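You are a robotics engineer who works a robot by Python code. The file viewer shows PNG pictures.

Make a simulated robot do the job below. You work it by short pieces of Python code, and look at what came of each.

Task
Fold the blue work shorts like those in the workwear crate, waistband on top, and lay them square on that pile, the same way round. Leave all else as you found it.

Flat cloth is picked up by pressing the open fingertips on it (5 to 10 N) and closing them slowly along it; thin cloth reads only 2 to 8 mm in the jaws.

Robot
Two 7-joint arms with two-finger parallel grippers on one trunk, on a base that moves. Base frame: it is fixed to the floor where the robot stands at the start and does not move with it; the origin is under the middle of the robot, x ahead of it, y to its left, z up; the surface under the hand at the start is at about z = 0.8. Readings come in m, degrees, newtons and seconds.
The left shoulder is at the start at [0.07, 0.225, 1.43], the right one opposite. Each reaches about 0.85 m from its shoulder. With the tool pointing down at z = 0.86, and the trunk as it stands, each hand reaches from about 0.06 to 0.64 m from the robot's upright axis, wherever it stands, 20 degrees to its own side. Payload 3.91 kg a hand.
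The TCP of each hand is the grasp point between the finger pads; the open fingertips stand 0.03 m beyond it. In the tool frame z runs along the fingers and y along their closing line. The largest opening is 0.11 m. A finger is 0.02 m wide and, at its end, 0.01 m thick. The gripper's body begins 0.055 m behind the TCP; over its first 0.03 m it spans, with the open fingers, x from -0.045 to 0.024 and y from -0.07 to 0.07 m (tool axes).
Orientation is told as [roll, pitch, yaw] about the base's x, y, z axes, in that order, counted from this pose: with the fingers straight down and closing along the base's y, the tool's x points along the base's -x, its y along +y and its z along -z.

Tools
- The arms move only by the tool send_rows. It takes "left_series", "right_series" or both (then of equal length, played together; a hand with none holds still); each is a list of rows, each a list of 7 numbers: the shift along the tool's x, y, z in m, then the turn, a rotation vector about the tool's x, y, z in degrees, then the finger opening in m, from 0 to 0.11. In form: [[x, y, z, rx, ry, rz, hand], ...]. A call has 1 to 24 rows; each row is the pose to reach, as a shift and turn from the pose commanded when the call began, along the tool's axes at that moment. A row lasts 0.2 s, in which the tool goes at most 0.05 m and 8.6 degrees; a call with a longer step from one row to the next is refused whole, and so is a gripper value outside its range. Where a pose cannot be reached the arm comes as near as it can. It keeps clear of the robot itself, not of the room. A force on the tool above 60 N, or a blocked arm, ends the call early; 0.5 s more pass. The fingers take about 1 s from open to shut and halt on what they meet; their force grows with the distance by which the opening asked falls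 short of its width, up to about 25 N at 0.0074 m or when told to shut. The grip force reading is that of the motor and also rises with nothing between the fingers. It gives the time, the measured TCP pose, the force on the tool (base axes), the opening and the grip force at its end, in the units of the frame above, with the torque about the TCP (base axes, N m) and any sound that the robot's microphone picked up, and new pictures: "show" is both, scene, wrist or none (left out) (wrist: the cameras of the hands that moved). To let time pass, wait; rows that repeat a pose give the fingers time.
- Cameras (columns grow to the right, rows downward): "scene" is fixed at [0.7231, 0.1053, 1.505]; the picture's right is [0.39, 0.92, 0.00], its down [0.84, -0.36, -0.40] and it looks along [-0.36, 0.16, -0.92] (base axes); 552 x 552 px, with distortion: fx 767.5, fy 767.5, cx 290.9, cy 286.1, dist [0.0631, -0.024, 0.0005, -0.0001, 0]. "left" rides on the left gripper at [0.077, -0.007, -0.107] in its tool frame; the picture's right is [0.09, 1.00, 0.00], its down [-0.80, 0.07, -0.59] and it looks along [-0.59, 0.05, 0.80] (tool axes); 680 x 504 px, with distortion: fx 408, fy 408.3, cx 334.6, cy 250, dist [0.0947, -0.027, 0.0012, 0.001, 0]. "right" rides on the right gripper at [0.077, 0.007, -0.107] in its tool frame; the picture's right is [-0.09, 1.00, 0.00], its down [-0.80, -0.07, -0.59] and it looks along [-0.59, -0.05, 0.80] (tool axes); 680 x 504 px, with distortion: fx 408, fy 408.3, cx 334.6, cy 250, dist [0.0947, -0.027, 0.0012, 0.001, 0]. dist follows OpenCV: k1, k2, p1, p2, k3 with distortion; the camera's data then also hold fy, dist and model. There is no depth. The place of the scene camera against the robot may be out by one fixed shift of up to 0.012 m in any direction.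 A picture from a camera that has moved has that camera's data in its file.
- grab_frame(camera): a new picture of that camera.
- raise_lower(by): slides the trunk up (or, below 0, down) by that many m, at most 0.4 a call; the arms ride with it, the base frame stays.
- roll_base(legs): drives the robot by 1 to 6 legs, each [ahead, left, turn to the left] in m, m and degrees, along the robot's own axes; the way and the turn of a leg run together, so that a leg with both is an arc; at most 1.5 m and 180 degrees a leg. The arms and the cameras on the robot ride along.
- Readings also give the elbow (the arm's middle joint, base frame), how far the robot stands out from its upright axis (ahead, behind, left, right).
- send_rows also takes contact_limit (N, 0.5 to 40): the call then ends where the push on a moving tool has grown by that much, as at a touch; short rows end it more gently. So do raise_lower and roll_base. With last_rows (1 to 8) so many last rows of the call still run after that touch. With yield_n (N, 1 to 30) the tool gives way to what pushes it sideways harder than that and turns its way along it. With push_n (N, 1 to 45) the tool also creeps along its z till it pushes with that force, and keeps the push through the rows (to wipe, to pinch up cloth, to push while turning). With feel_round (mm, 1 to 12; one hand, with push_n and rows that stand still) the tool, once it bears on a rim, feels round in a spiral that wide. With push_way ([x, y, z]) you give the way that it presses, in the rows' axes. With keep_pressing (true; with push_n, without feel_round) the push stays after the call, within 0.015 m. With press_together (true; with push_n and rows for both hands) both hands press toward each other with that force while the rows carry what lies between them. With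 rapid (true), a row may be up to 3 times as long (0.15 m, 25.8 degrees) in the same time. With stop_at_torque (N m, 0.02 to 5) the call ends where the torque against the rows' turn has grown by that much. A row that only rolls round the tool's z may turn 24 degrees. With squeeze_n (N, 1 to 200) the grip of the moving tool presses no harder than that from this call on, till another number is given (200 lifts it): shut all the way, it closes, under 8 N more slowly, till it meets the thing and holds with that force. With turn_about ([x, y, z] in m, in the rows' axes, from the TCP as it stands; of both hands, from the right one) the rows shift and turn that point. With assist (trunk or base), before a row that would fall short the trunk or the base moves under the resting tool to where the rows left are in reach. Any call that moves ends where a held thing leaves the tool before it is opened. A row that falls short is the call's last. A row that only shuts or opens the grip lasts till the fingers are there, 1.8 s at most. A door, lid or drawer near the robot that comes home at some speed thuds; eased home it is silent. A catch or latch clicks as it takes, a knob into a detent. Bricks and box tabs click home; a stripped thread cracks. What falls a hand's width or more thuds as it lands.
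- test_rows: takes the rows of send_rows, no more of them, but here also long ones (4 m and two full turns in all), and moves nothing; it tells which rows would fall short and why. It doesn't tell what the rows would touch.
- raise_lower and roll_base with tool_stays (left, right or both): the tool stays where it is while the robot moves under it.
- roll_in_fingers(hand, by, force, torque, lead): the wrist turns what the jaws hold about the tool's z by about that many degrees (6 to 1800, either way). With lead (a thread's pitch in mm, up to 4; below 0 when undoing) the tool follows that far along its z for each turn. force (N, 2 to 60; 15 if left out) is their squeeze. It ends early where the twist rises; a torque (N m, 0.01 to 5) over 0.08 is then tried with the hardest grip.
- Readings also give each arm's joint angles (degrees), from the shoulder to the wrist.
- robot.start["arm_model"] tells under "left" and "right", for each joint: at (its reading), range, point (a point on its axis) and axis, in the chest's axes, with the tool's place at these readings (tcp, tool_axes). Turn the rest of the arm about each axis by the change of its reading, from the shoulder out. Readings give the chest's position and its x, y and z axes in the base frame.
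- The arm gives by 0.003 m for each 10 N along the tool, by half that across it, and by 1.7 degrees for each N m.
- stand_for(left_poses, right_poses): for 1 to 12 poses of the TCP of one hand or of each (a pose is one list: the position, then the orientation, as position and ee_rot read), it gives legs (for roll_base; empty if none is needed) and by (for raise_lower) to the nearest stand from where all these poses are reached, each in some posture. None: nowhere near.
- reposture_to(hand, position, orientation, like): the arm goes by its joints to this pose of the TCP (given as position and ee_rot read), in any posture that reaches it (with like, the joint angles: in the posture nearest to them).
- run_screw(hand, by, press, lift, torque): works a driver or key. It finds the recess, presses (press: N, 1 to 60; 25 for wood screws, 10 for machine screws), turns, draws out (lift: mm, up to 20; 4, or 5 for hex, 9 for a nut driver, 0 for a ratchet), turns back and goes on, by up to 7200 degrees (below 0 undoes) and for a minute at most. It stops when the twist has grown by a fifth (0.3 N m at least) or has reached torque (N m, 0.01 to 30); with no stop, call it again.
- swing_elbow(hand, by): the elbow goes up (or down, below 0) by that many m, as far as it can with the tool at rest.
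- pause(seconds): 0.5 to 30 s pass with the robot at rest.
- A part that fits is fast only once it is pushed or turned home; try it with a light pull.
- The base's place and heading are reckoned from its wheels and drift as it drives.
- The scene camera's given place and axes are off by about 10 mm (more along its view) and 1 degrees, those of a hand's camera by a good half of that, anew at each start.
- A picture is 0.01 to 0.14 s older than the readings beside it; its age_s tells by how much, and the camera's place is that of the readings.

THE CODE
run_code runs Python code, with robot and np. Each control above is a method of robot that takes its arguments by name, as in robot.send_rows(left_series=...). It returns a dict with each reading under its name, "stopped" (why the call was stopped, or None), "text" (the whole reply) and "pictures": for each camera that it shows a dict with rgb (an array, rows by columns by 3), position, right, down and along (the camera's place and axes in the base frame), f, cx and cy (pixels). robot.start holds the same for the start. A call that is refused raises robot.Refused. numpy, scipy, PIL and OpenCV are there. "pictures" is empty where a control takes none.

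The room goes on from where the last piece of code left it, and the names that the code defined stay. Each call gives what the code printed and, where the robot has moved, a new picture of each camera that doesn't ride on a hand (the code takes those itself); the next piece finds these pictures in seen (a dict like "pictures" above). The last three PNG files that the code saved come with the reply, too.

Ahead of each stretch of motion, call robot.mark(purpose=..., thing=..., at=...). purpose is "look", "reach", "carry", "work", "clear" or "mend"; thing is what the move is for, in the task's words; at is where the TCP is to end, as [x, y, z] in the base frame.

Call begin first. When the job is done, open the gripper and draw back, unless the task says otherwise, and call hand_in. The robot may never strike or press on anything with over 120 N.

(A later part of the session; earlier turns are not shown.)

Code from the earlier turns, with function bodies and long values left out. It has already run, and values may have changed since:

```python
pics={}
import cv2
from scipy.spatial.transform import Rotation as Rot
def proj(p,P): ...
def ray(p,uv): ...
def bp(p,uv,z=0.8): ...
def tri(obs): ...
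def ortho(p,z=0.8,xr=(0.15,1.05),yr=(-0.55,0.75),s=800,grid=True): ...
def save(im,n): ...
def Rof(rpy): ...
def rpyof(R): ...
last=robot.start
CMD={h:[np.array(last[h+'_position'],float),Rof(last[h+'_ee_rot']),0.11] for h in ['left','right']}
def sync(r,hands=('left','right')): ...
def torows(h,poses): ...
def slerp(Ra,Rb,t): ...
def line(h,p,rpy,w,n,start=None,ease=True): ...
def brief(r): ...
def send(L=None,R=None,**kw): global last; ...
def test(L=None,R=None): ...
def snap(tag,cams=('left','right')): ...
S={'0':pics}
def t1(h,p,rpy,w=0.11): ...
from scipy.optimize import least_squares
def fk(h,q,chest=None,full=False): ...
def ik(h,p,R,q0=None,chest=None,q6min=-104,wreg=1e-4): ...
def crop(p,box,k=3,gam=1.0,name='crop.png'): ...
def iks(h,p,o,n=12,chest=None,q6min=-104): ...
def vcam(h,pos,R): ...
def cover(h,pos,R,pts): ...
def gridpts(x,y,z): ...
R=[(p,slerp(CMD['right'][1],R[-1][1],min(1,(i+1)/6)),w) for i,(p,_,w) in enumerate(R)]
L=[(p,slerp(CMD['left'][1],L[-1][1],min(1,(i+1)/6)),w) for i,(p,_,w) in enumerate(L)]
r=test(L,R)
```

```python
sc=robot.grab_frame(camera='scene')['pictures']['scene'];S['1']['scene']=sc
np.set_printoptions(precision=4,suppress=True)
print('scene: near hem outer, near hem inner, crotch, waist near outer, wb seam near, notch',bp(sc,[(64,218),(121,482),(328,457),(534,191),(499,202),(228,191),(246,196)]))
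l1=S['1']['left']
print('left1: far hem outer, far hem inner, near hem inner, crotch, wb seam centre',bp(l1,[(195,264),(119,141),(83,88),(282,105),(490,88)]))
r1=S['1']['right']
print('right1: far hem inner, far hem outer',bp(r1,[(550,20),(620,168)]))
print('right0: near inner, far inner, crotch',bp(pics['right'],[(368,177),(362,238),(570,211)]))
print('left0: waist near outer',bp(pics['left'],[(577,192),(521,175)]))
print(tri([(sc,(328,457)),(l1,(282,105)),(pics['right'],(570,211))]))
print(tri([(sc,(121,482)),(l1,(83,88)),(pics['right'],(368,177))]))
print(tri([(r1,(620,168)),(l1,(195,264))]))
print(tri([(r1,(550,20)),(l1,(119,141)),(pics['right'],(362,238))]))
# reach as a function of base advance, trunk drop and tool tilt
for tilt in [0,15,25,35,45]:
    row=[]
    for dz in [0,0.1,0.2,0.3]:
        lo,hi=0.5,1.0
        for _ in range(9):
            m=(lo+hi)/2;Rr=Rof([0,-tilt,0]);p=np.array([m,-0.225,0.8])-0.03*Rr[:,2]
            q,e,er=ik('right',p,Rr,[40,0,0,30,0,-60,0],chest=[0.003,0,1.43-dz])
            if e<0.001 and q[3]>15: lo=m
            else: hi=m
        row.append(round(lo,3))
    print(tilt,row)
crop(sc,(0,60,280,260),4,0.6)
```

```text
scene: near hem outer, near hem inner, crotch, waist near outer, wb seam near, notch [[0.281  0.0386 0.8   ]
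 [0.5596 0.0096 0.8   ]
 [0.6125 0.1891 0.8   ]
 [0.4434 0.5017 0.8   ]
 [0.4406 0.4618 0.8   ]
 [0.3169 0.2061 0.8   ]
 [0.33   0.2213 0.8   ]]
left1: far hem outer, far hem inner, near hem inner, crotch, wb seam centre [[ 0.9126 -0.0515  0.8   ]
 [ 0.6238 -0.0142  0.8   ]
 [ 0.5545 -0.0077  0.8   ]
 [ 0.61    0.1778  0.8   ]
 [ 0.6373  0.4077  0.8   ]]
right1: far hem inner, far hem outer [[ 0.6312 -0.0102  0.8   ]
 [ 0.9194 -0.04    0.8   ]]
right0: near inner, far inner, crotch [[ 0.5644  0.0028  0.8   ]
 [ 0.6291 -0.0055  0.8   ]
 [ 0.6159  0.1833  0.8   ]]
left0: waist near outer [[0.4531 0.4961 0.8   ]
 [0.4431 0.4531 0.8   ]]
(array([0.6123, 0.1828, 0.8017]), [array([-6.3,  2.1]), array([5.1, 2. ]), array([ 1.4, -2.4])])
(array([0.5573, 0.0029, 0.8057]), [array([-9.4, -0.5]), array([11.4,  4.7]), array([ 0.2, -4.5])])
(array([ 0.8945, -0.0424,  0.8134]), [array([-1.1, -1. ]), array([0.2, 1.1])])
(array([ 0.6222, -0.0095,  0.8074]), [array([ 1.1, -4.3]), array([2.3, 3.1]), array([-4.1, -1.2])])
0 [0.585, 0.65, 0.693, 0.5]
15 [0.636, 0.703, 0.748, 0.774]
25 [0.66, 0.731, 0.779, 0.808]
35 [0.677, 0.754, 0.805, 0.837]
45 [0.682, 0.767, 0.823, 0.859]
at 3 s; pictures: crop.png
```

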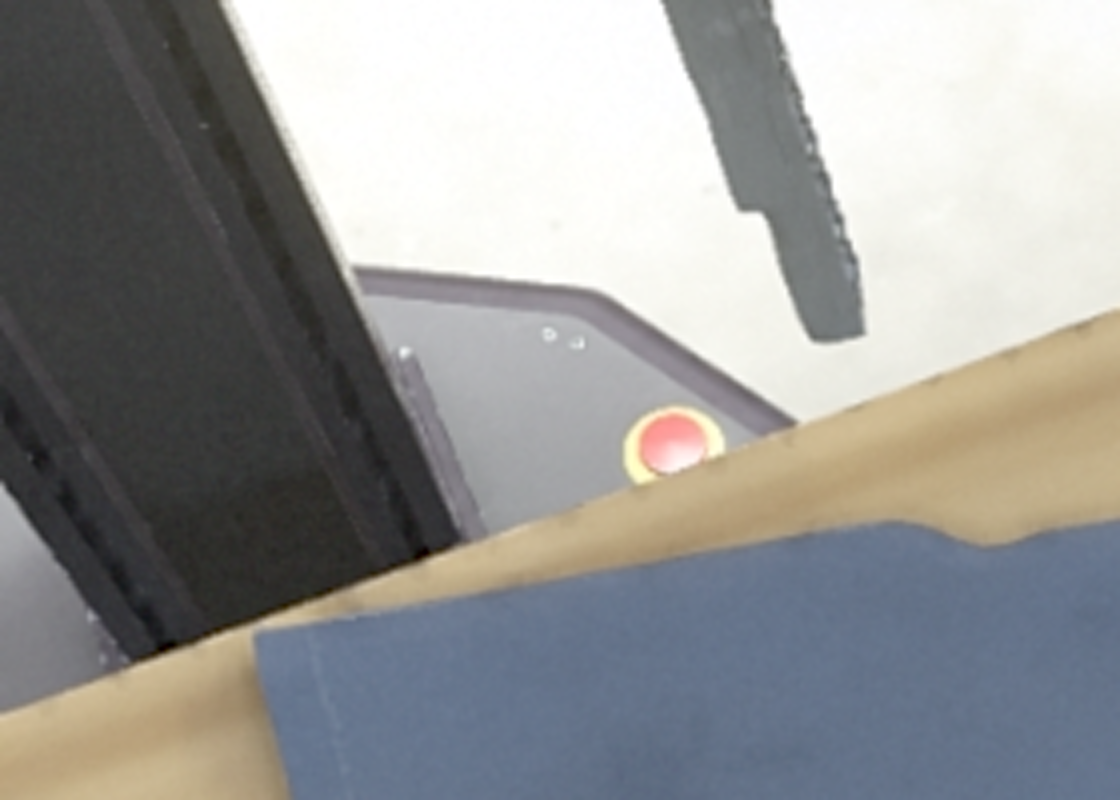

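```python
for x in [0.7,0.8,0.9,0.95,1.05]:
    print(x,robot.stand_for(right_poses=[[x,-0.02,0.83,0,0,0]])['text'].replace('\n',' '))
# crate rim: left wall's top edge is seen in right0 and right1
for z in [0.86,0.87,0.88,0.89,0.90]:
    print(z,bp(pics['right'],[(246,0),(300,320),(231,0),(293,320)],z)[:,:2].round(3).tolist(),bp(r1,[(463,0),(575,140),(450,0),(566,145),(132,0),(0,262),(118,0)],z)[:,:2].round(3).tolist())
print(bp(r1,[(523,113),(313,318)],0.805))
print('scene crate',bp(sc,[(0,345),(56,552)],0.8),[bp(sc,[(0,420),(36,552),(0,470),(24,552)],z)[:,:2] for z in (0.87,0.89)])
```

```text
0.7 legs: [[0.225, 0.075, 0.0]] by: -0.1
0.8 legs: [[0.3, 0.0, 0.0]] by: -0.2
0.9 legs: [[0.3, 0.15, 0.0]] by: -0.4
0.95 legs: [[0.225, 0.15, 0.0], [0.0, 0.0, 30.0]] by: -0.4
1.05 legs: None by: None
0.86 [[0.423, -0.063], [0.675, -0.069], [0.422, -0.071], [0.674, -0.075]] [[0.502, -0.062], [0.726, -0.065], [0.493, -0.068], [0.723, -0.074], [0.312, -0.204], [0.306, -0.479], [0.305, -0.209]]
0.87 [[0.422, -0.061], [0.665, -0.067], [0.421, -0.069], [0.664, -0.073]] [[0.496, -0.063], [0.713, -0.066], [0.487, -0.069], [0.71, -0.075], [0.311, -0.201], [0.306, -0.468], [0.305, -0.206]]
0.88 [[0.421, -0.059], [0.654, -0.064], [0.42, -0.067], [0.654, -0.07]] [[0.49, -0.064], [0.7, -0.067], [0.481, -0.07], [0.697, -0.075], [0.311, -0.198], [0.305, -0.456], [0.305, -0.203]]
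0.89 [[0.42, -0.058], [0.644, -0.062], [0.42, -0.065], [0.644, -0.068]] [[0.483, -0.065], [0.687, -0.068], [0.475, -0.071], [0.684, -0.076], [0.31, -0.195], [0.305, -0.445], [0.305, -0.2]]
0.9 [[0.419, -0.056], [0.634, -0.06], [0.419, -0.063], [0.633, -0.066]] [[0.477, -0.067], [0.674, -0.069], [0.469, -0.072], [0.671, -0.077], [0.31, -0.192], [0.305, -0.433], [0.304, -0.196]]
[[ 0.6967 -0.079   0.805 ]
 [ 0.7111 -0.4996  0.805 ]]
scene crate [[ 0.3907 -0.0567  0.8   ]
 [ 0.5936 -0.0593  0.8   ]] [array([[ 0.488 , -0.057 ],
       [ 0.6003, -0.0571],
       [ 0.528 , -0.0671],
       [ 0.5966, -0.0655]]), array([[ 0.4954, -0.0519],
       [ 0.6041, -0.0519],
       [ 0.5342, -0.0616],
       [ 0.6005, -0.0601]])]
at 3 s; pictures: scene
```

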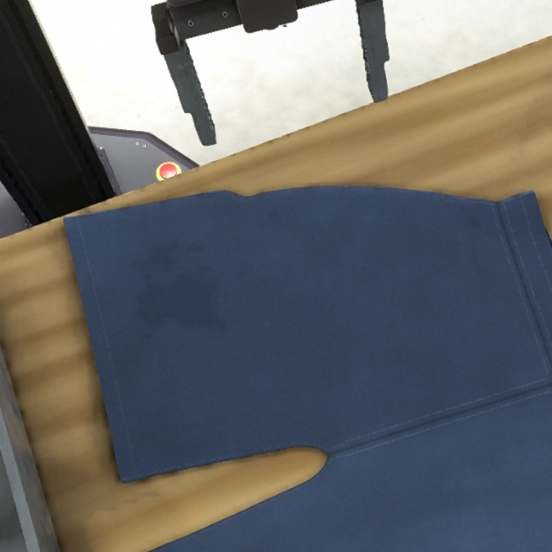

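```python
def tipbox(pos,R,w):
    out=[]
    for s in (-1,1):
        out.append(np.array([pos+R@np.array([a,s*(w/2+b),0.03]) for a,b in [(-.01,0),(.01,0),(.01,.01),(-.01,.01)]]))
    return out
def overlay(p,polys,box=None,k=3,name='ov.png',gam=0.7,col=(255,0,0),closed=True):
    box=box or (0,0,p['rgb'].shape[1],p['rgb'].shape[0])
    im=crop(p,box,k,gam,name).copy()
    for P in polys:
        uv=(proj(p,P)-np.array(box[:2])+0.5)*k-0.5
        if len(uv)==1: cv2.circle(im,tuple(np.round(uv[0]).astype(int)),3,col,1)
        else: cv2.polylines(im,[np.round(uv).astype(np.int32)],closed,col,1,cv2.LINE_AA)
    save(im,name);return im
st=robot.start
P0=tipbox(np.array(st['left_position']),Rof(st['left_ee_rot']),.11)+tipbox(np.array(st['right_position']),Rof(st['right_ee_rot']),.11)
overlay(pics['scene'],P0,(30,90,480,360),3,'ov0.png')
overlay(sc,tipbox(np.array(last['left_position']),Rof(last['left_ee_rot']),.11),(130,0,430,180),4,'ov1.png')
a=overlay(l1,tipbox(np.array(last['left_position']),Rof(last['left_ee_rot']),.11),(80,120,560,280),2.5,'ov2.png')
b=overlay(r1,tipbox(np.array(last['right_position']),Rof(last['right_ee_rot']),.11),(80,120,560,280),2.5,'ov2.png')
save(np.vstack([a,b]),'ov2.png')
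```

```text
at 3 s; pictures: ov0.png, ov1.png, ov2.png
```

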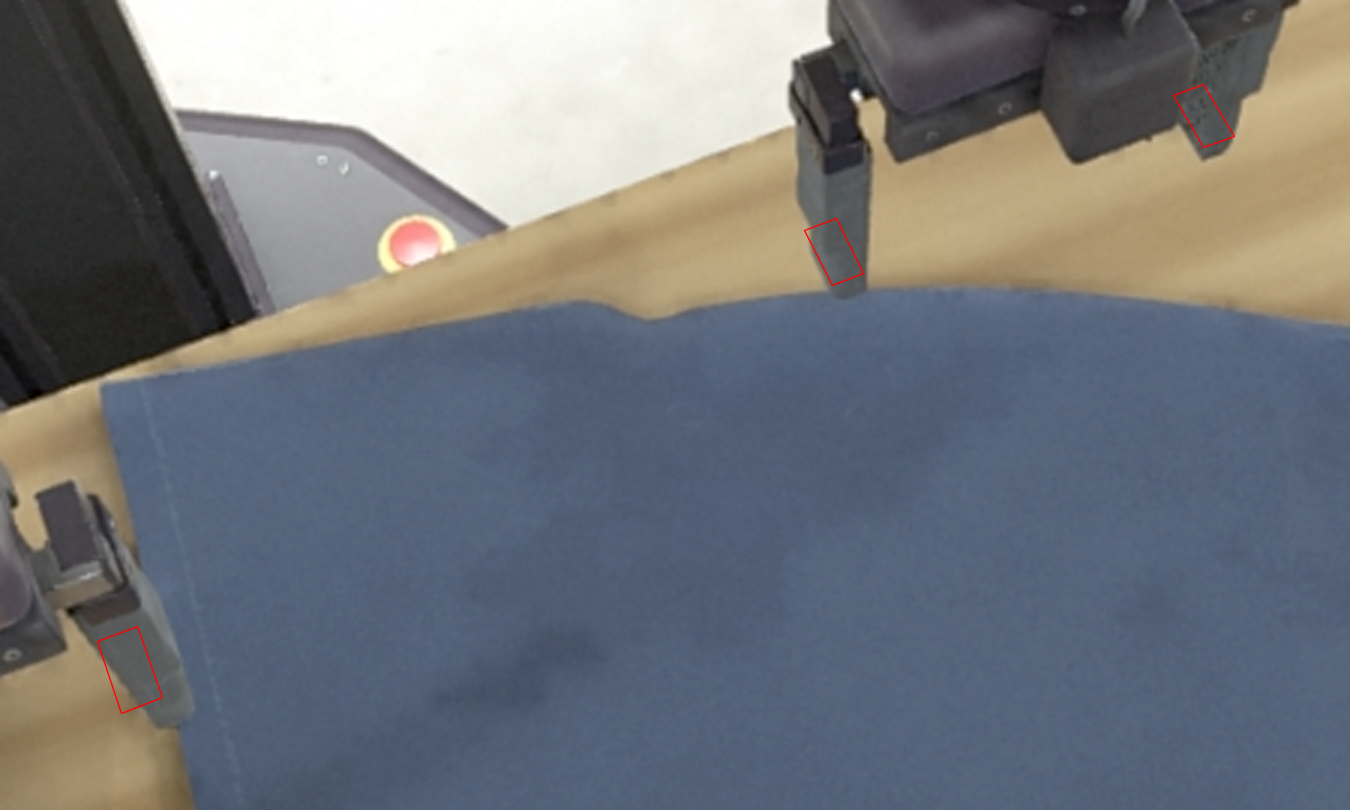

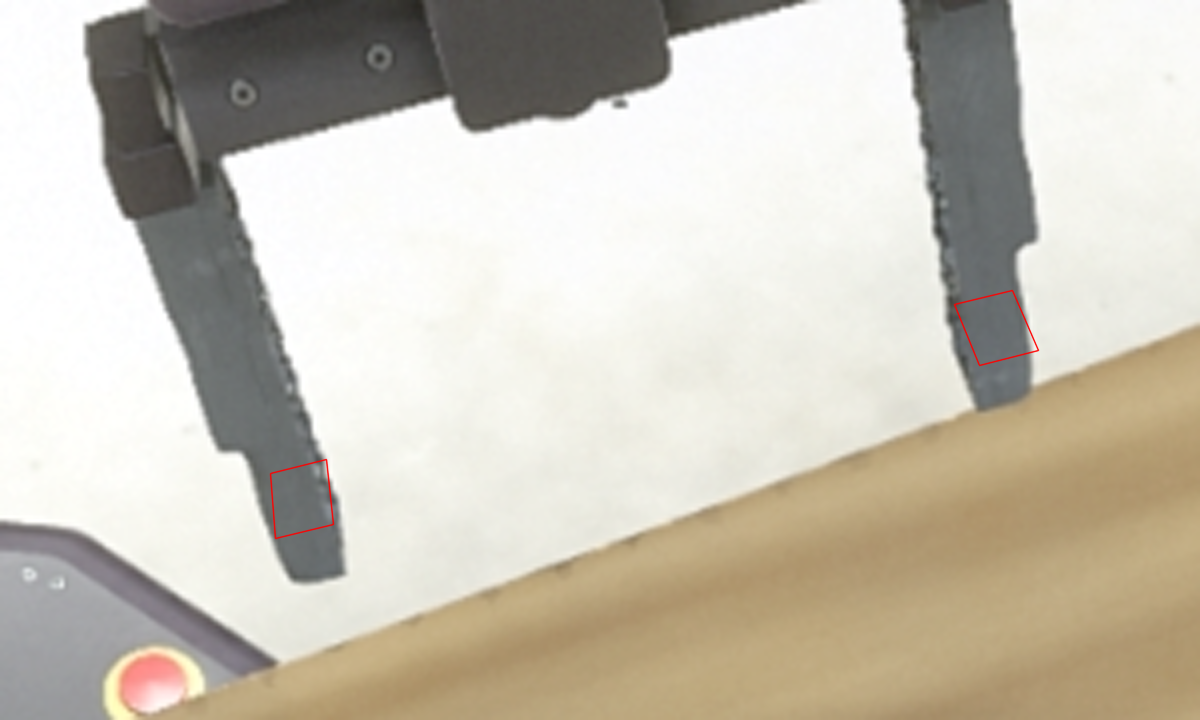

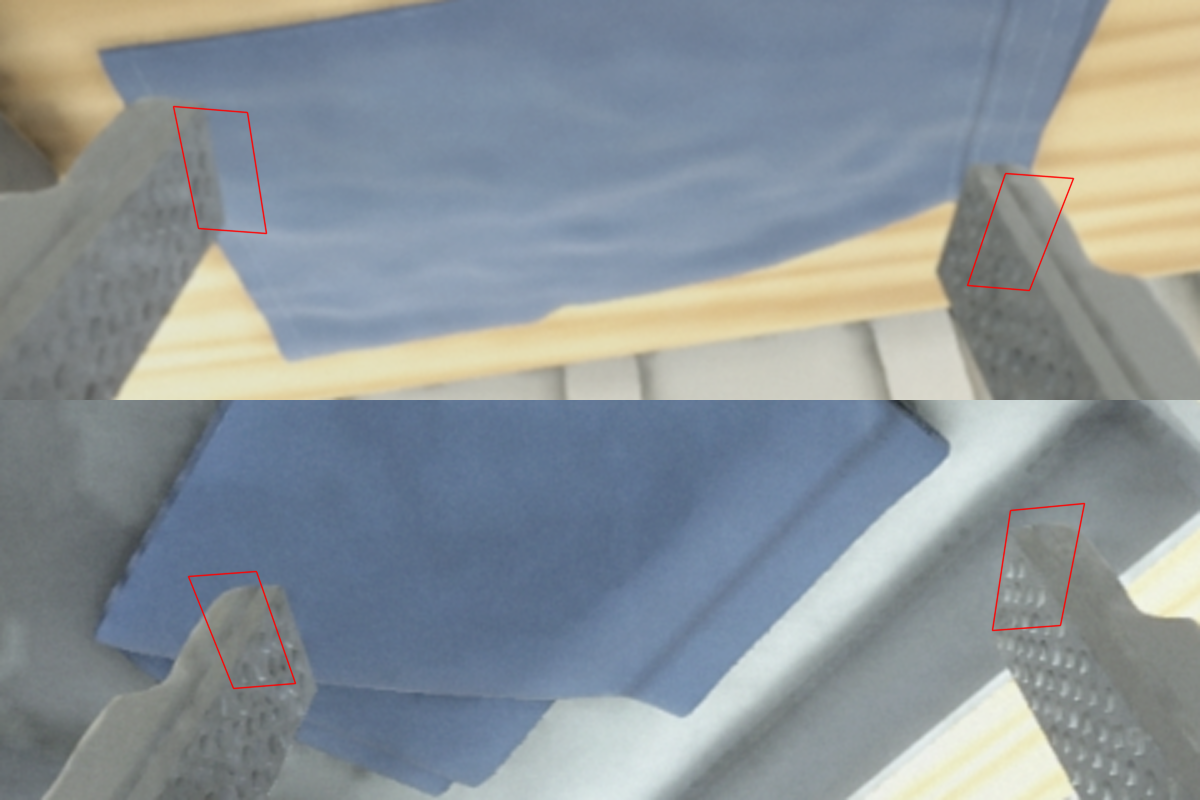

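```python
def corr(p,d):
    Rc=np.stack([p['right'],p['down'],p['along']],1);c=dict(p)
    Rn=Rc@Rot.from_rotvec(d[3:]).as_matrix()
    c.update(position=p['position']+Rc@d[:3],right=Rn[:,0],down=Rn[:,1],along=Rn[:,2]);return c
def tp(r,h,loc): return np.array(r[h+'_position'])+Rof(r[h+'_ee_rot'])@np.array(loc)
r_look=last
un=lambda uv,o,k:(np.array(uv)+.5)/k-.5+np.array(o)
FIX=[('scene',pics['scene'],tp(st,'left',[-.009,-.06,.03]),un((850,296),(30,90),3),1.5),
('scene',pics['scene'],tp(st,'left',[-.009,.06,.03]),un((1215,155),(30,90),3),1.5),
('scene',pics['scene'],tp(st,'right',[-.009,.06,.03]),un((176,724),(30,90),3),1.5),
('scene',sc,tp(r_look,'left',[-.009,-.06,.03]),un((318,578),(130,0),4),2),
('scene',sc,tp(r_look,'left',[-.009,.06,.03]),un((1005,404),(130,0),4),2),
('left',l1,tp(r_look,'left',[0,-.055,.03]),un((216,168),(80,120),2.5),2),
('left',l1,tp(r_look,'left',[0,.055,.03]),un((953,220),(80,120),2.5),2),
('right',r1,tp(r_look,'right',[0,-.055,.03]),un((301,236),(80,120),2.5),2),
('right',r1,tp(r_look,'right',[0,.055,.03]),un((1001,176),(80,120),2.5),2)]
r0=pics['right'];l0=pics['left']
LM={'crotch':[('scene',sc,(328,457)),('left',l1,(282,105)),('right',r0,(570,211))],
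'nhi':[('scene',sc,(121,482)),('left',l1,(83,88)),('right',r0,(368,177))],
'fhi':[('right',r1,(550,20)),('left',l1,(119,141)),('right',r0,(362,238))],
'fho':[('right',r1,(620,168)),('left',l1,(195,264))],
'wbn':[('scene',sc,(499,202)),('left',l0,(521,175))],
'pileR':[('right',r0,(30,285)),('right',r1,(354,246))]}
names=list(LM)
def unpack(x): return {c:x[6*i:6*i+6] for i,c in enumerate(['scene','left','right'])},x[18],x[19:].reshape(-1,3)
def resid(x):
    D,zt,X=unpack(x);e=[]
    for c,s in [('scene',1),('left',.6),('right',.6)]:
        e+=list(D[c][:3]/(np.array([.008,.008,.012])*s))+list(D[c][3:]/np.radians(0.8*s))
    for c,p,P,uv,s in FIX: e+=list((proj(corr(p,D[c]),P)-uv)/s)
    for n,P in zip(names,X):
        for c,p,uv in LM[n]: e+=list((proj(corr(p,D[c]),P)-np.array(uv))/1.2)
        if not n.startswith('pile'): e.append((P[2]-zt)/0.0015)
    e.append((zt-0.803)/0.006)
    return np.array(e)
x0=np.r_[np.zeros(18),0.803,np.array([tri([(p,uv) for c,p,uv in LM[n]])[0] for n in names]).ravel()]
s=least_squares(resid,x0,x_scale=0.01);D,zt,X=unpack(s.x)
print(D,zt,dict(zip(names,X)),np.round(resid(s.x),1),sep='\n')
scC=corr(sc,D['scene'])
print('A,B,notch,wbseam',bp(scC,[(64,218),(534,191),(228,191),(246,196),(499,202)],zt))
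print('left0 B',bp(corr(l0,D['left']),[(577,192)],zt),'wb centre',bp(corr(l1,D['left']),[(490,88),(527,85)],zt))
a=ortho(scC,zt,(0.25,1.0),(-0.15,0.6),1200);b=ortho(corr(l1,D['left']),zt,(0.25,1.0),(-0.15,0.6),1200)
a[:470]=b[:470];save(a,'mos.png')
save(ortho(corr(r1,D['right']),0.822,(0.25,0.85),(-0.6,0.0),1500),'pile.png')
```

```text
{'scene': array([ 0.0024, -0.0106, -0.0162, -0.0108, -0.0089,  0.0109]), 'left': array([ 0.0039,  0.0011,  0.0007, -0.0019,  0.0083, -0.0015]), 'right': array([-0.0021,  0.0007, -0.0062,  0.0057,  0.0007,  0.0023])}
0.8040628240032128
{'crotch': array([0.6124, 0.1837, 0.803 ]), 'nhi': array([0.5576, 0.0011, 0.8048]), 'fhi': array([ 0.626 , -0.0064,  0.8032]), 'fho': array([ 0.9109, -0.0376,  0.8049]), 'wbn': array([0.4421, 0.4582, 0.8044]), 'pileR': array([ 0.631 , -0.3204,  0.8311])}
[ 0.3 -1.3 -1.3 -0.8 -0.6  0.8  0.8  0.2  0.1 -0.2  1.  -0.2 -0.4  0.2
 -0.9  0.7  0.1  0.3  0.9 -0.6  0.3 -0.5 -0.7 -0.2  0.4 -0.  -0.3 -0.3
  0.3 -0.8 -0.4  0.6  0.3 -0.2 -0.5  0.6  0.   0.  -0.9  0.3  0.7  0.1
 -0.7  0.4  0.4  0.4  0.8 -0.5 -1.4  0.5  0.2 -0.3 -0.8 -0.4  0.3  0.9
 -0.5 -0.4  0.3  0.8 -0.6  0.6 -0.8  0.9  0.7  0.1  0.2 -0.   0.1 -0.1
 -0.1  0.2]
A,B,notch,wbseam [[0.2734 0.0324 0.8041]
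 [0.4445 0.4999 0.8041]
 [0.3125 0.2027 0.8041]
 [0.326  0.218  0.8041]
 [0.4412 0.46   0.8041]]
left0 B [[0.452  0.5006 0.8041]] wb centre [[0.6373 0.4141 0.8041]
 [0.6426 0.4547 0.8041]]
at 3 s; pictures: mos.png, pile.png
```

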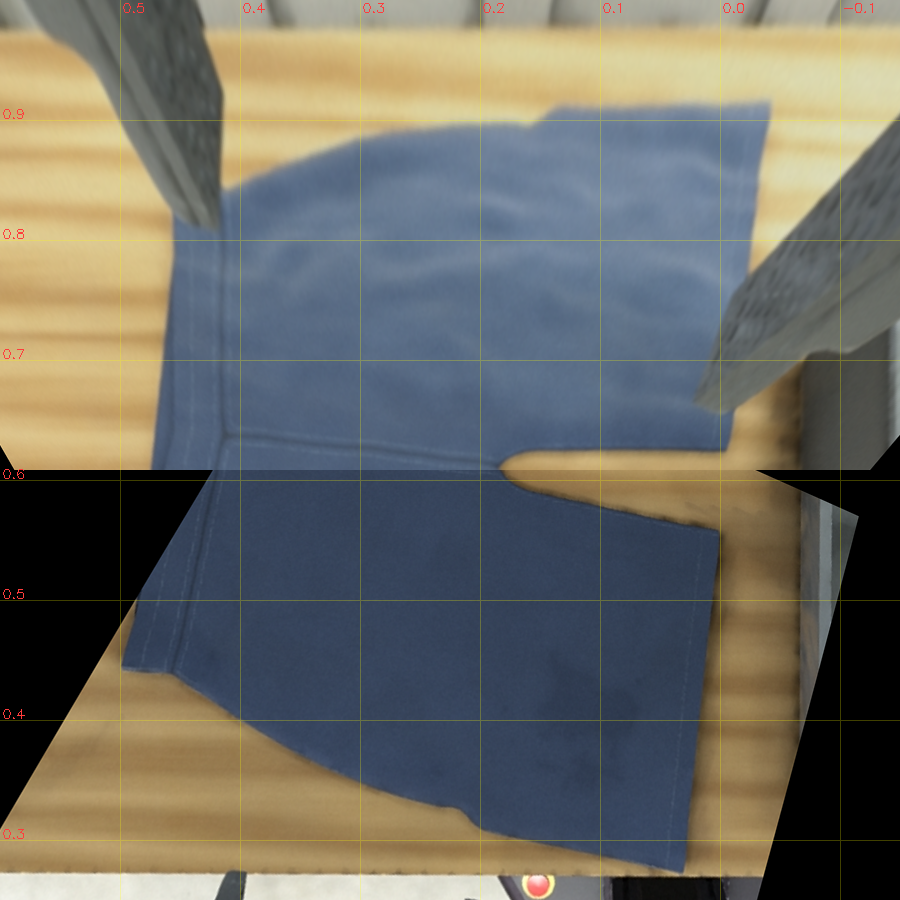

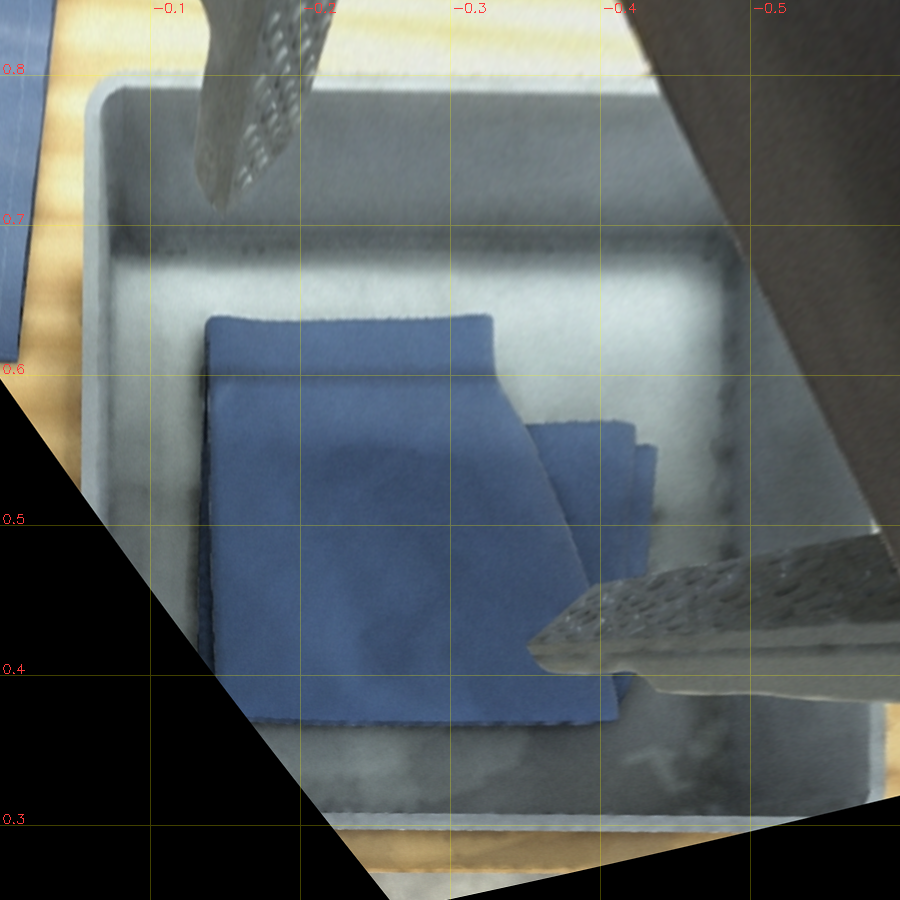

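```python
def enh(p,box,k,name):
    im=p['rgb'][box[1]:box[3],box[0]:box[2]].astype(np.float32)
    g=im[...,2]; m=(im[...,2]>im[...,0]+10)
    lo,hi=np.percentile(g[m],[0.5,99.5]); im=np.clip((im-lo*0.8)/(hi-lo*0.8),0,1)*255
    im=cv2.resize(im.astype(np.uint8),None,fx=k,fy=k,interpolation=cv2.INTER_CUBIC);save(im,name);return im
enh(l1,(400,0,620,240),4,'e1.png');enh(l0,(400,120,620,340),4,'e2.png');enh(r1,(520,0,680,190),5,'e3.png')
```

```text
at 3 s; pictures: e1.png, e2.png, e3.png
```

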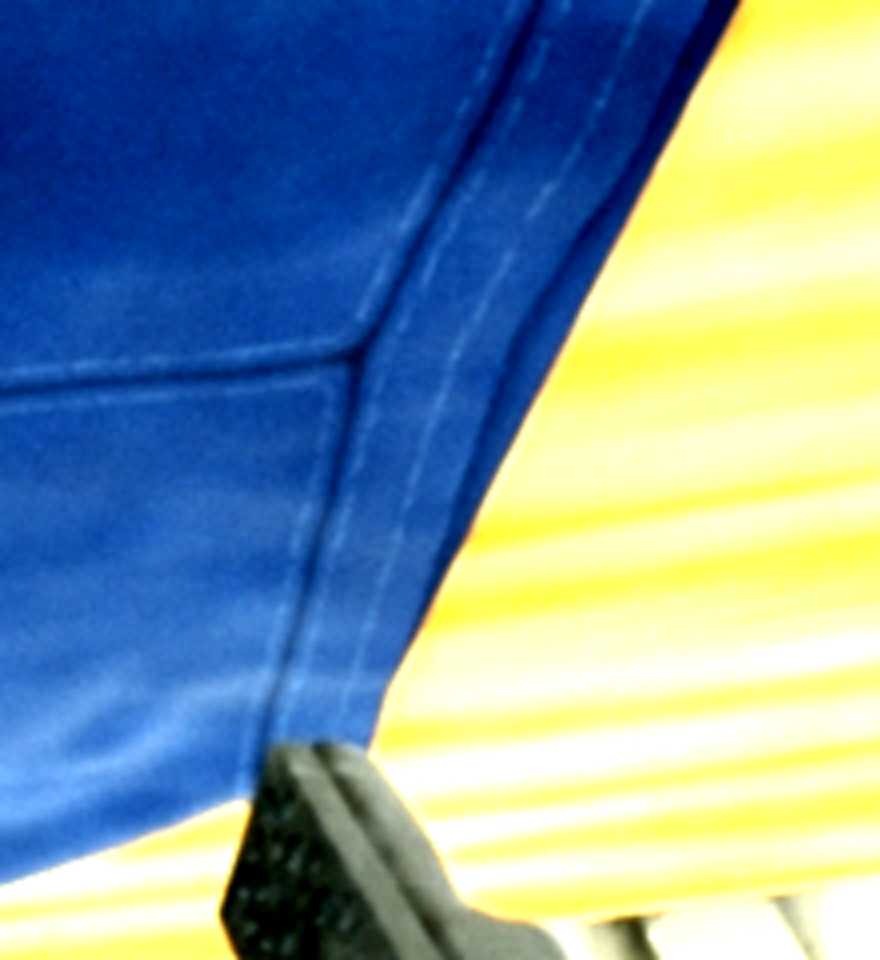

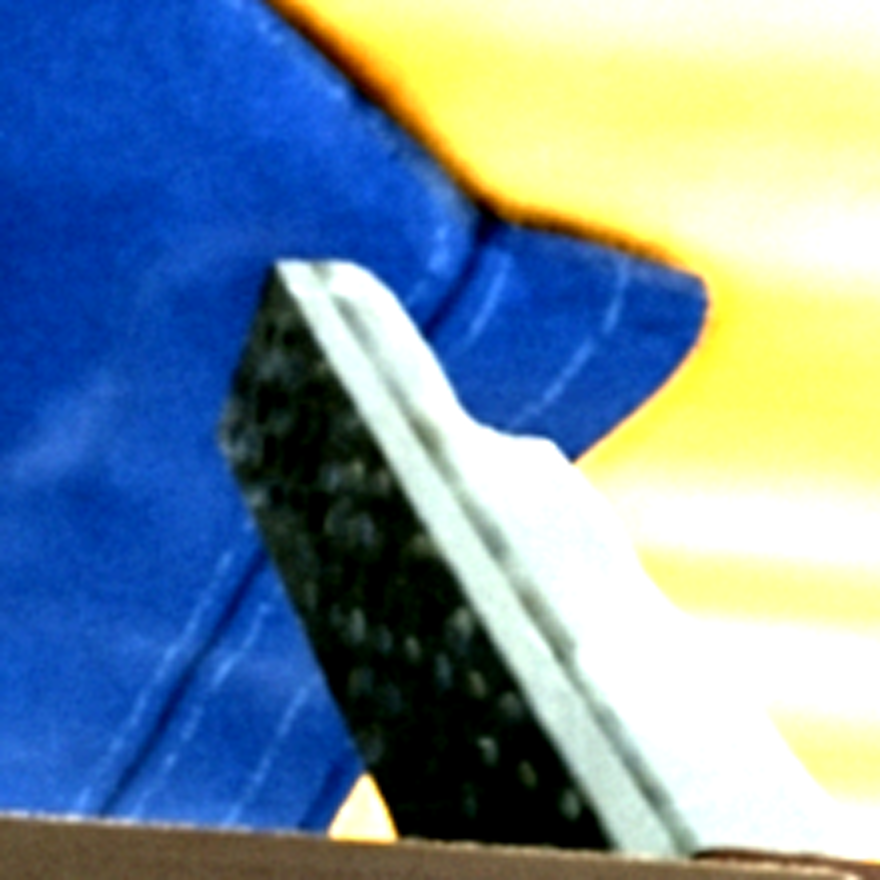

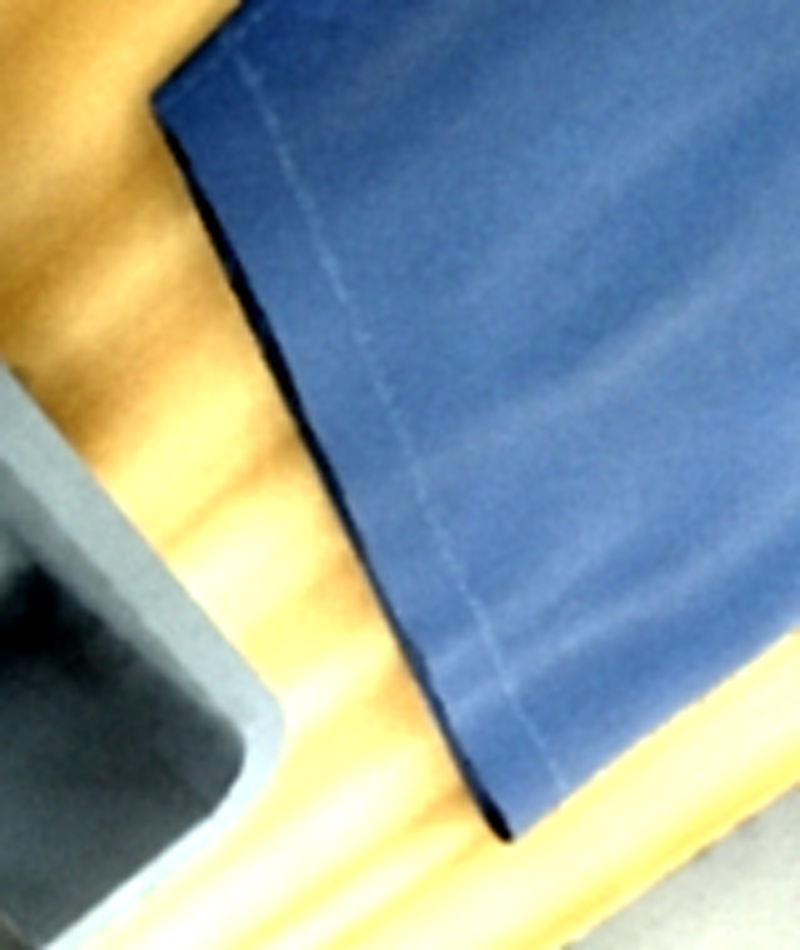

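```python
Cc=np.array([0.6124,0.1837,0.0]);u=np.array([0.1074,0.9942,0]);v=np.array([u[1],-u[0],0]);ez=np.array([0,0,1.])
ZT=0.800;W0=0.055
TIP=np.array([0.008,0,0.029])   # lower corner of the tilted fingertips
G={'right':dict(c=np.array([0.303,0.080,ZT]),R=Rof([0,-58,-11]),inn=+1,phi=72),
   'left':dict(c=np.array([0.449,0.447,ZT]),R=Rof([0,-40,-16]),inn=-1,phi=62)}
for h,g in G.items():
    g['a']=g['c']+g['inn']*g['R'][:,1]*(W0/2-0.004)
    g['su']=(g['a']-Cc)@u;g['r']=-(g['a']-Cc)@v
    print(h,g['a'],g['su'],g['r'])
print('anchor distance',np.linalg.norm(G['left']['a']-G['right']['a']))
def fpose(h,s,hh,phi,du=0.0,w=0.0):
    g=G[h];R=Rot.from_rotvec(u*np.radians(phi)).as_matrix()@g['R']
    a=Cc+u*(g['su']+g['inn']*du)+v*s+ez*(ZT+hh)
    return (a-R@TIP,R,w)
def chk(h,pose,base,dz,q0=None):
    q,e,er=ik(h,pose[0],pose[1],q0,chest=[base[0]+0.005,base[1],1.43-dz],q6min=-102)
    el=fk(h,q,[base[0]+0.005,base[1],1.43-dz],True)[2][3]
    print(h,pose[0].round(3),rpyof(pose[1]).round(),'base',base,dz,'q',q,'err',e,er,'elbow',el.round(2));return q
for h,hh,ph in [('right',0.25,38),('left',0.135,40)]:
    r_=G[h]['r']
    q=chk(h,fpose(h,-r_,0,0),(0.07,0.26),0,[-20,5,0,90,0,-30,0])
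    q=chk(h,fpose(h,-0.105,hh,ph),(0.07,0.26),0,q)
    for dz in [0.1,0.15,0.2]:
        q=chk(h,fpose(h,r_,0.018,G[h]['phi']),(0.28,0.24),dz,q)
```

```text
right [0.3075 0.1031 0.8   ] -0.11291207415065296 0.29448762472302464
left [0.4425 0.4244 0.8   ] 0.2210693889922594 0.19474448009572295
anchor distance 0.34856298125535856
right [0.288 0.107 0.822] [  0. -58. -11.] base (0.07, 0.26) 0 q [-48.6 -11.3  -8.2  83.7  15.1  23.4  -1.5] err 0.0 0.0 elbow [-0.07  0.1   1.22]
right [0.494 0.085 1.08 ] [ -3. -20.  -9.] base (0.07, 0.26) 0 q [ -5.8  19.3 -22.5 124.8   8.7 -97.3  28.2] err 0.0 0.0 elbow [ 0.13 -0.06  1.14]
right [0.908 0.04  0.844] [-5. 14. -9.] base (0.28, 0.24) 0.1 q [ 59.4  -2.7  -3.5   7.    0.  -79.8  12.1] err 0.0114 1.3 elbow [0.62 0.03 1.2 ]
right [0.908 0.04  0.844] [-5. 14. -9.] base (0.28, 0.24) 0.15 q [ 55.5  -2.3  -3.6  21.3  -0.1 -91.7  12.1] err 0.0 0.0 elbow [0.61 0.03 1.13]
right [0.908 0.04  0.844] [-5. 14. -9.] base (0.28, 0.24) 0.2 q [  53.4   -3.2   -9.7   32.7   25.6 -102.   -10. ] err 0.0 0.0 elbow [0.6  0.03 1.07]
left [0.431 0.428 0.827] [  0. -40. -16.] base (0.07, 0.26) 0 q [-29.7   6.6  -7.7  91.8  -5.8 -21.6  -1.3] err 0.0 0.0 elbow [0.01 0.52 1.16]
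left [0.54  0.416 0.964] [ -6.  -0. -14.] base (0.07, 0.26) 0 q [  4.3  -7.   -0.3  91.3  -5.7 -96.9  -7.2] err 0.0 0.0 elbow [0.18 0.45 1.14]
left [0.848 0.383 0.842] [ -9.  21. -14.] base (0.28, 0.24) 0.1 q [ 49.   -6.4   2.2  21.9  -1.3 -93.7  -6.5] err 0.0 0.0 elbow [0.59 0.43 1.15]
left [0.848 0.383 0.842] [ -9.  21. -14.] base (0.28, 0.24) 0.15 q [  51.4   -4.1   12.    24.3  -46.4 -102.    33.2] err 0.0 0.0 elbow [0.6  0.45 1.11]
left [0.848 0.383 0.842] [ -9.  21. -14.] base (0.28, 0.24) 0.2 q [  64.3   -0.8   15.3    6.5  -71.6 -101.9   58. ] err 0.0 0.0 elbow [0.63 0.46 1.12]
at 3 s; pictures: none, as the robot has not moved
```

```python
print(robot.stand_for(left_poses=[[0.85,0.5,0.83,0,0,0]],right_poses=[[0.88,0.08,0.83,0,0,0]])['text'])
def roll(legs,**kw):
    global last
    r=robot.roll_base(legs=legs,**kw);last=r;sync(r);brief(r)
    if r['stopped']: print(r['text'])
    return r
robot.mark(purpose='reach',thing='near leg of the blue work shorts',at=[0.303,0.08,0.83])
r=roll([[0.061,0.29,0.2]])
print(r['text'])
snap('2',('scene','left','right'));print(S['2']['scene']['position'])
```

```text
legs: [[0.3, 0.15, 0.0]]
by: -0.4
stopped None clock 4.9
left [0.4758, 0.5164, 1.1071] [8.2, -22.1, -15.0] F [-0.4, -2.3, -0.1] w 0.11 g 0.0 q [-15.0, 3.2, -0.7, 132.2, -3.0, -93.8, -8.3] el [0.07, 0.532, 1.136]
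right [0.4308, 0.1264, 1.1005] [13.2, -10.8, -47.0] F [-0.9, 1.2, -0.4] w 0.11 g 0.1 q [-11.1, 21.8, -26.6, 134.9, 30.9, -101.0, 49.1] el [0.091, -0.038, 1.15]
base [0.0585, 0.2907, 0.1] chest [0.0601, 0.2867, 1.4299]
clock: 4.9
left_position: [0.4758, 0.5164, 1.1071]
left_ee_rot: [8.2, -22.1, -15.0]
left_ft_force: [-0.4, -2.3, -0.1]
left_moment: [0.15, -0.07, 0.02]
left_width: 0.11
left_grasp_force: 0.0
left_joint angles: [-15.0, 3.2, -0.7, 132.2, -3.0, -93.8, -8.3]
left_elbow: [0.07, 0.532, 1.136]
right_position: [0.4308, 0.1264, 1.1005]
right_ee_rot: [13.2, -10.8, -47.0]
right_ft_force: [-0.9, 1.2, -0.4]
right_moment: [0.09, -0.26, 0.02]
right_width: 0.11
right_grasp_force: 0.1
right_joint angles: [-11.1, 21.8, -26.6, 134.9, 30.9, -101.0, 49.1]
right_elbow: [0.091, -0.038, 1.15]
trunk travel left (down, up): [-0.925, 0.015]
robot x, y, heading: [0.0585, 0.2907, 0.1]
stands out: [0.45, 0.26, 0.3, 0.4]
chest position: [0.0601, 0.2867, 1.4299]
chest axes: [[1.0, -0.0001, -0.0015], [0.0001, 1.0, 0.0025], [0.0015, -0.0025, 1.0]]
[0.7231 0.1053 1.505 ]
at 5 s; pictures: scene, scene_2.png, left_2.png, right_2.png
```

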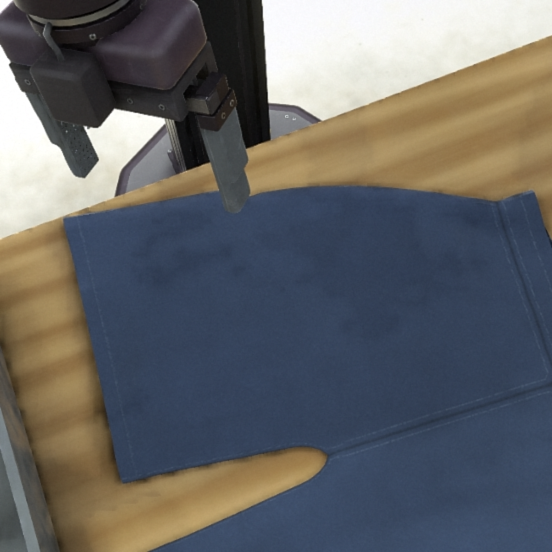

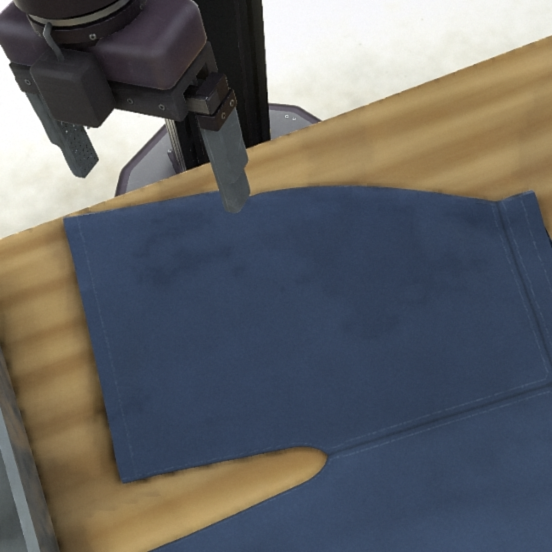

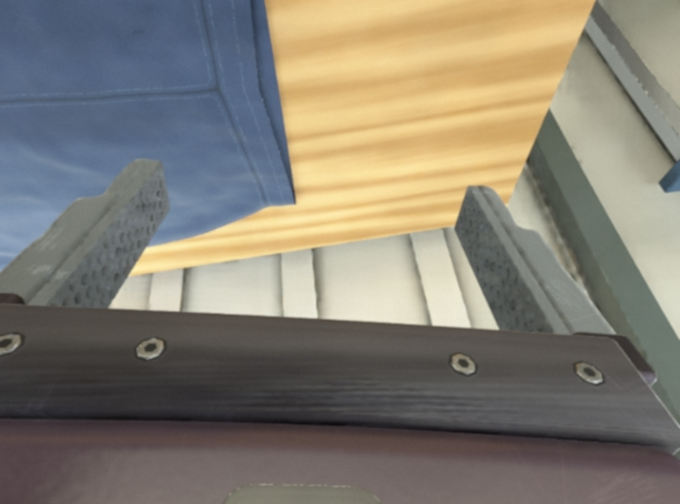

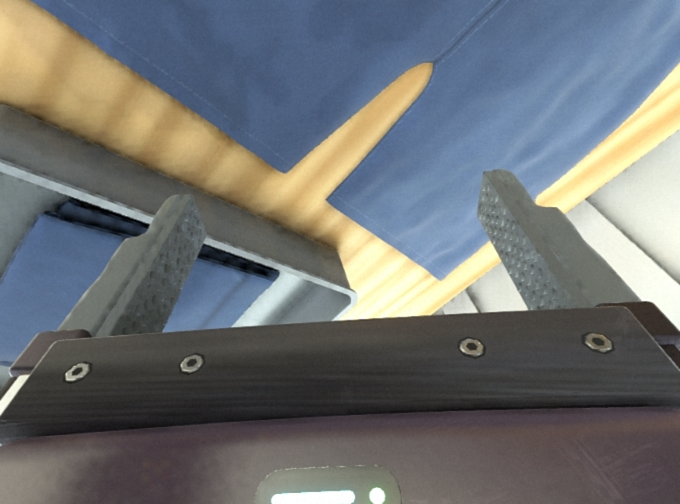

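```python
def C(tag,c): return corr(S[tag][c],D[c])
l2=C('2','left');r2=C('2','right')
print('l2 wb centre, far waist corner, far wb seam',bp(l2,[(219,91),(296,203),(268,206)],zt))
print('r2 crotch nhi fhi fho',bp(r2,[(432,63),(284,174),(327,200),(442,280)],zt))
print(robot.stand_for(left_poses=[[0.85,0.39,0.84,0,15,0]],right_poses=[[0.90,0.04,0.84,0,10,0]])['text'])
print(robot.stand_for(left_poses=[[0.85,0.5,0.83,0,0,0]],right_poses=[[0.88,0.08,0.83,0,0,0]])['text'])
print('pile far-left top corner',tri([(C('1','right'),(457,139)),(r2,(268,277))]))
overlay(C('2','scene'),tipbox(np.array(last['right_position']),Rof(last['right_ee_rot']),.11),(30,100,300,240),4,'ov0.png')
crop(r2,(0,160,380,350),3.5,0.6)
save(ortho(l2,zt,(0.55,1.0),(0.1,0.8),1300),'ol.png')
```

```text
l2 wb centre, far waist corner, far wb seam [[0.6401 0.4136 0.8041]
 [0.8445 0.4529 0.8041]
 [0.8414 0.4115 0.8041]]
r2 crotch nhi fhi fho [[ 0.6101  0.1841  0.8041]
 [ 0.5561 -0.0002  0.8041]
 [ 0.6249 -0.0041  0.8041]
 [ 0.9131 -0.0382  0.8041]]
legs: [[0.225, -0.075, 0.0]]
by: -0.4
legs: [[0.225, 0.0, 0.0]]
by: -0.4
pile far-left top corner (array([ 0.6254, -0.1386,  0.8262]), [array([-1.9, -2.7]), array([1.6, 2.1])])
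at 5 s; pictures: scene, ov0.png, crop.png, ol.png
```

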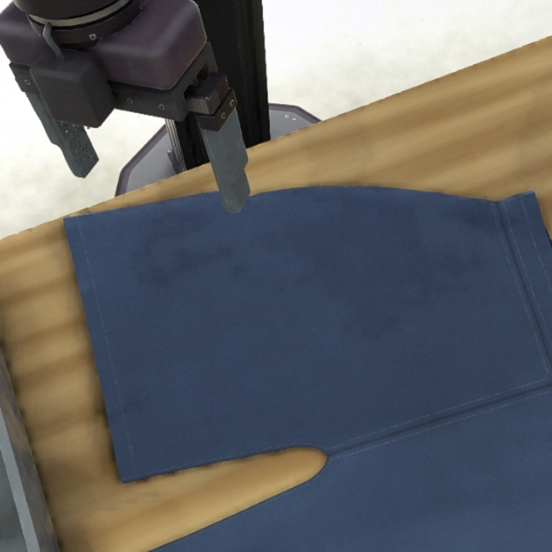

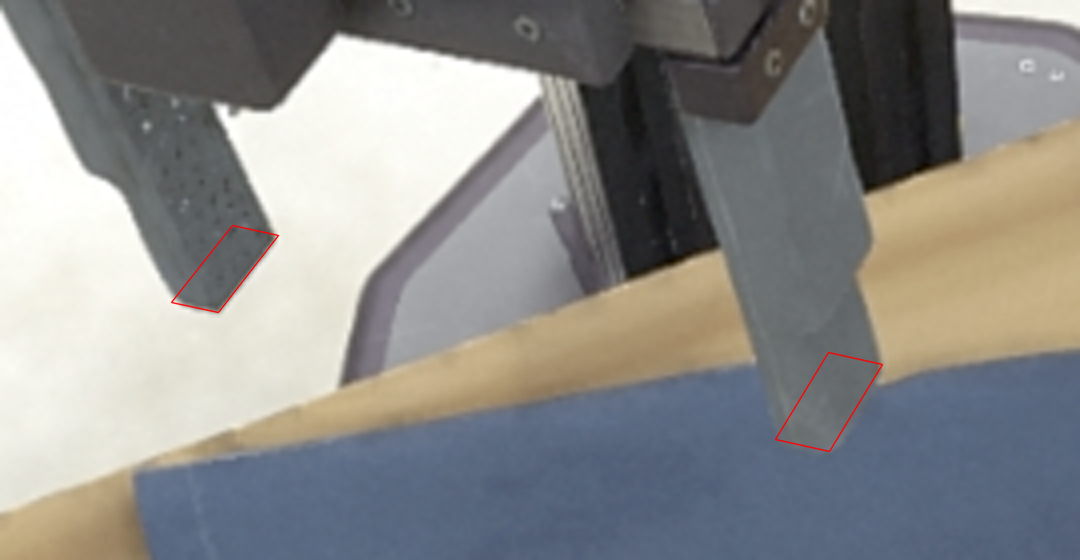

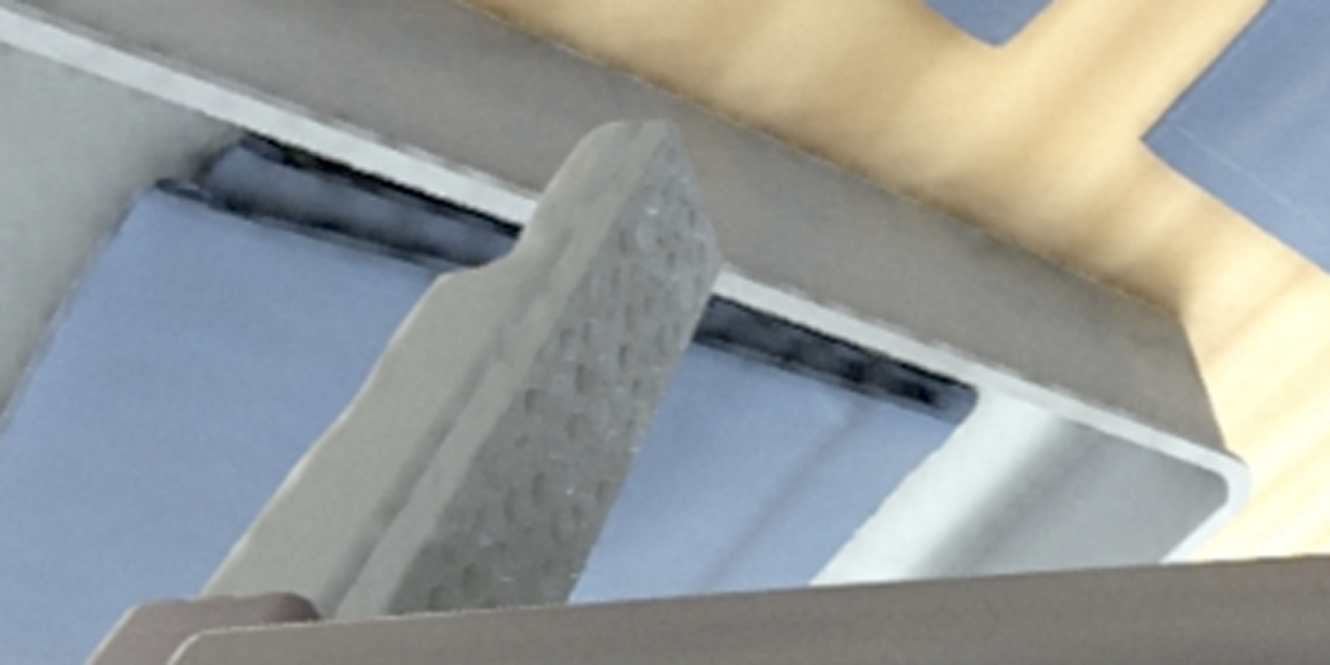

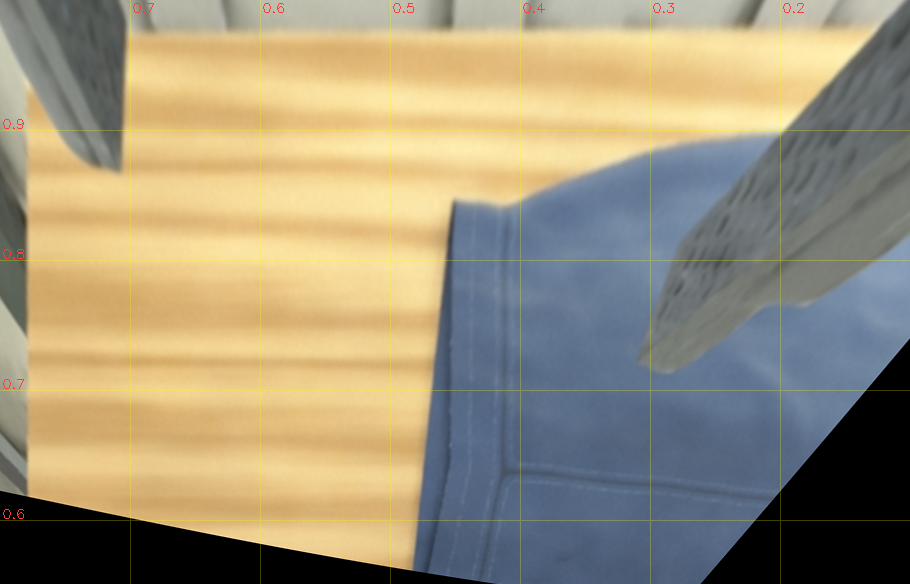

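```python
def gpose(h,dz,w=W0): 
    g=G[h];return (g['c']+ez*dz-g['R']@TIP,g['R'],w)
pl=gpose('left',0.028);pr=gpose('right',0.028)
L=line('left',pl[0],pl[1],W0,11);R=line('right',pr[0],pr[1],W0,11)
r=test(L,R)
if 'short' not in r['text']:
    robot.mark(purpose='reach',thing='near hem corner and near waist corner of the blue work shorts',at=[float(x) for x in gpose('right',0)[0]])
    send(L,R,contact_limit=None) if False else send(L,R)
    snap('3',('left','right','scene'))
    overlay(C('3','scene'),sum([tipbox(np.array(last[h+'_position']),Rof(last[h+'_ee_rot']),W0) for h in G],[]),(0,100,552,330),2.5,'scene_3.png')
```

```text
every row is in reach
stopped None clock 8.2
left [0.4374, 0.4532, 0.8545] [-0.2, -40.0, -15.8] F [-0.8, 0.3, 1.1] w 0.0549 g 0.1 q [-29.6, -2.3, -0.6, 96.3, -10.1, -27.7, -9.4] el [-0.003, 0.504, 1.16]
right [0.2835, 0.0867, 0.8505] [-0.3, -58.1, -10.6] F [0.2, -0.1, 1.0] w 0.0551 g 0.1 q [-7.1, 34.4, -93.5, 81.5, 82.8, -25.3, 48.9] el [0.095, -0.087, 1.174]
base [0.0618, 0.2895, -0.2] chest [0.0594, 0.2902, 1.4306]
at 8 s; pictures: scene, left_3.png, right_3.png, scene_3.png
```

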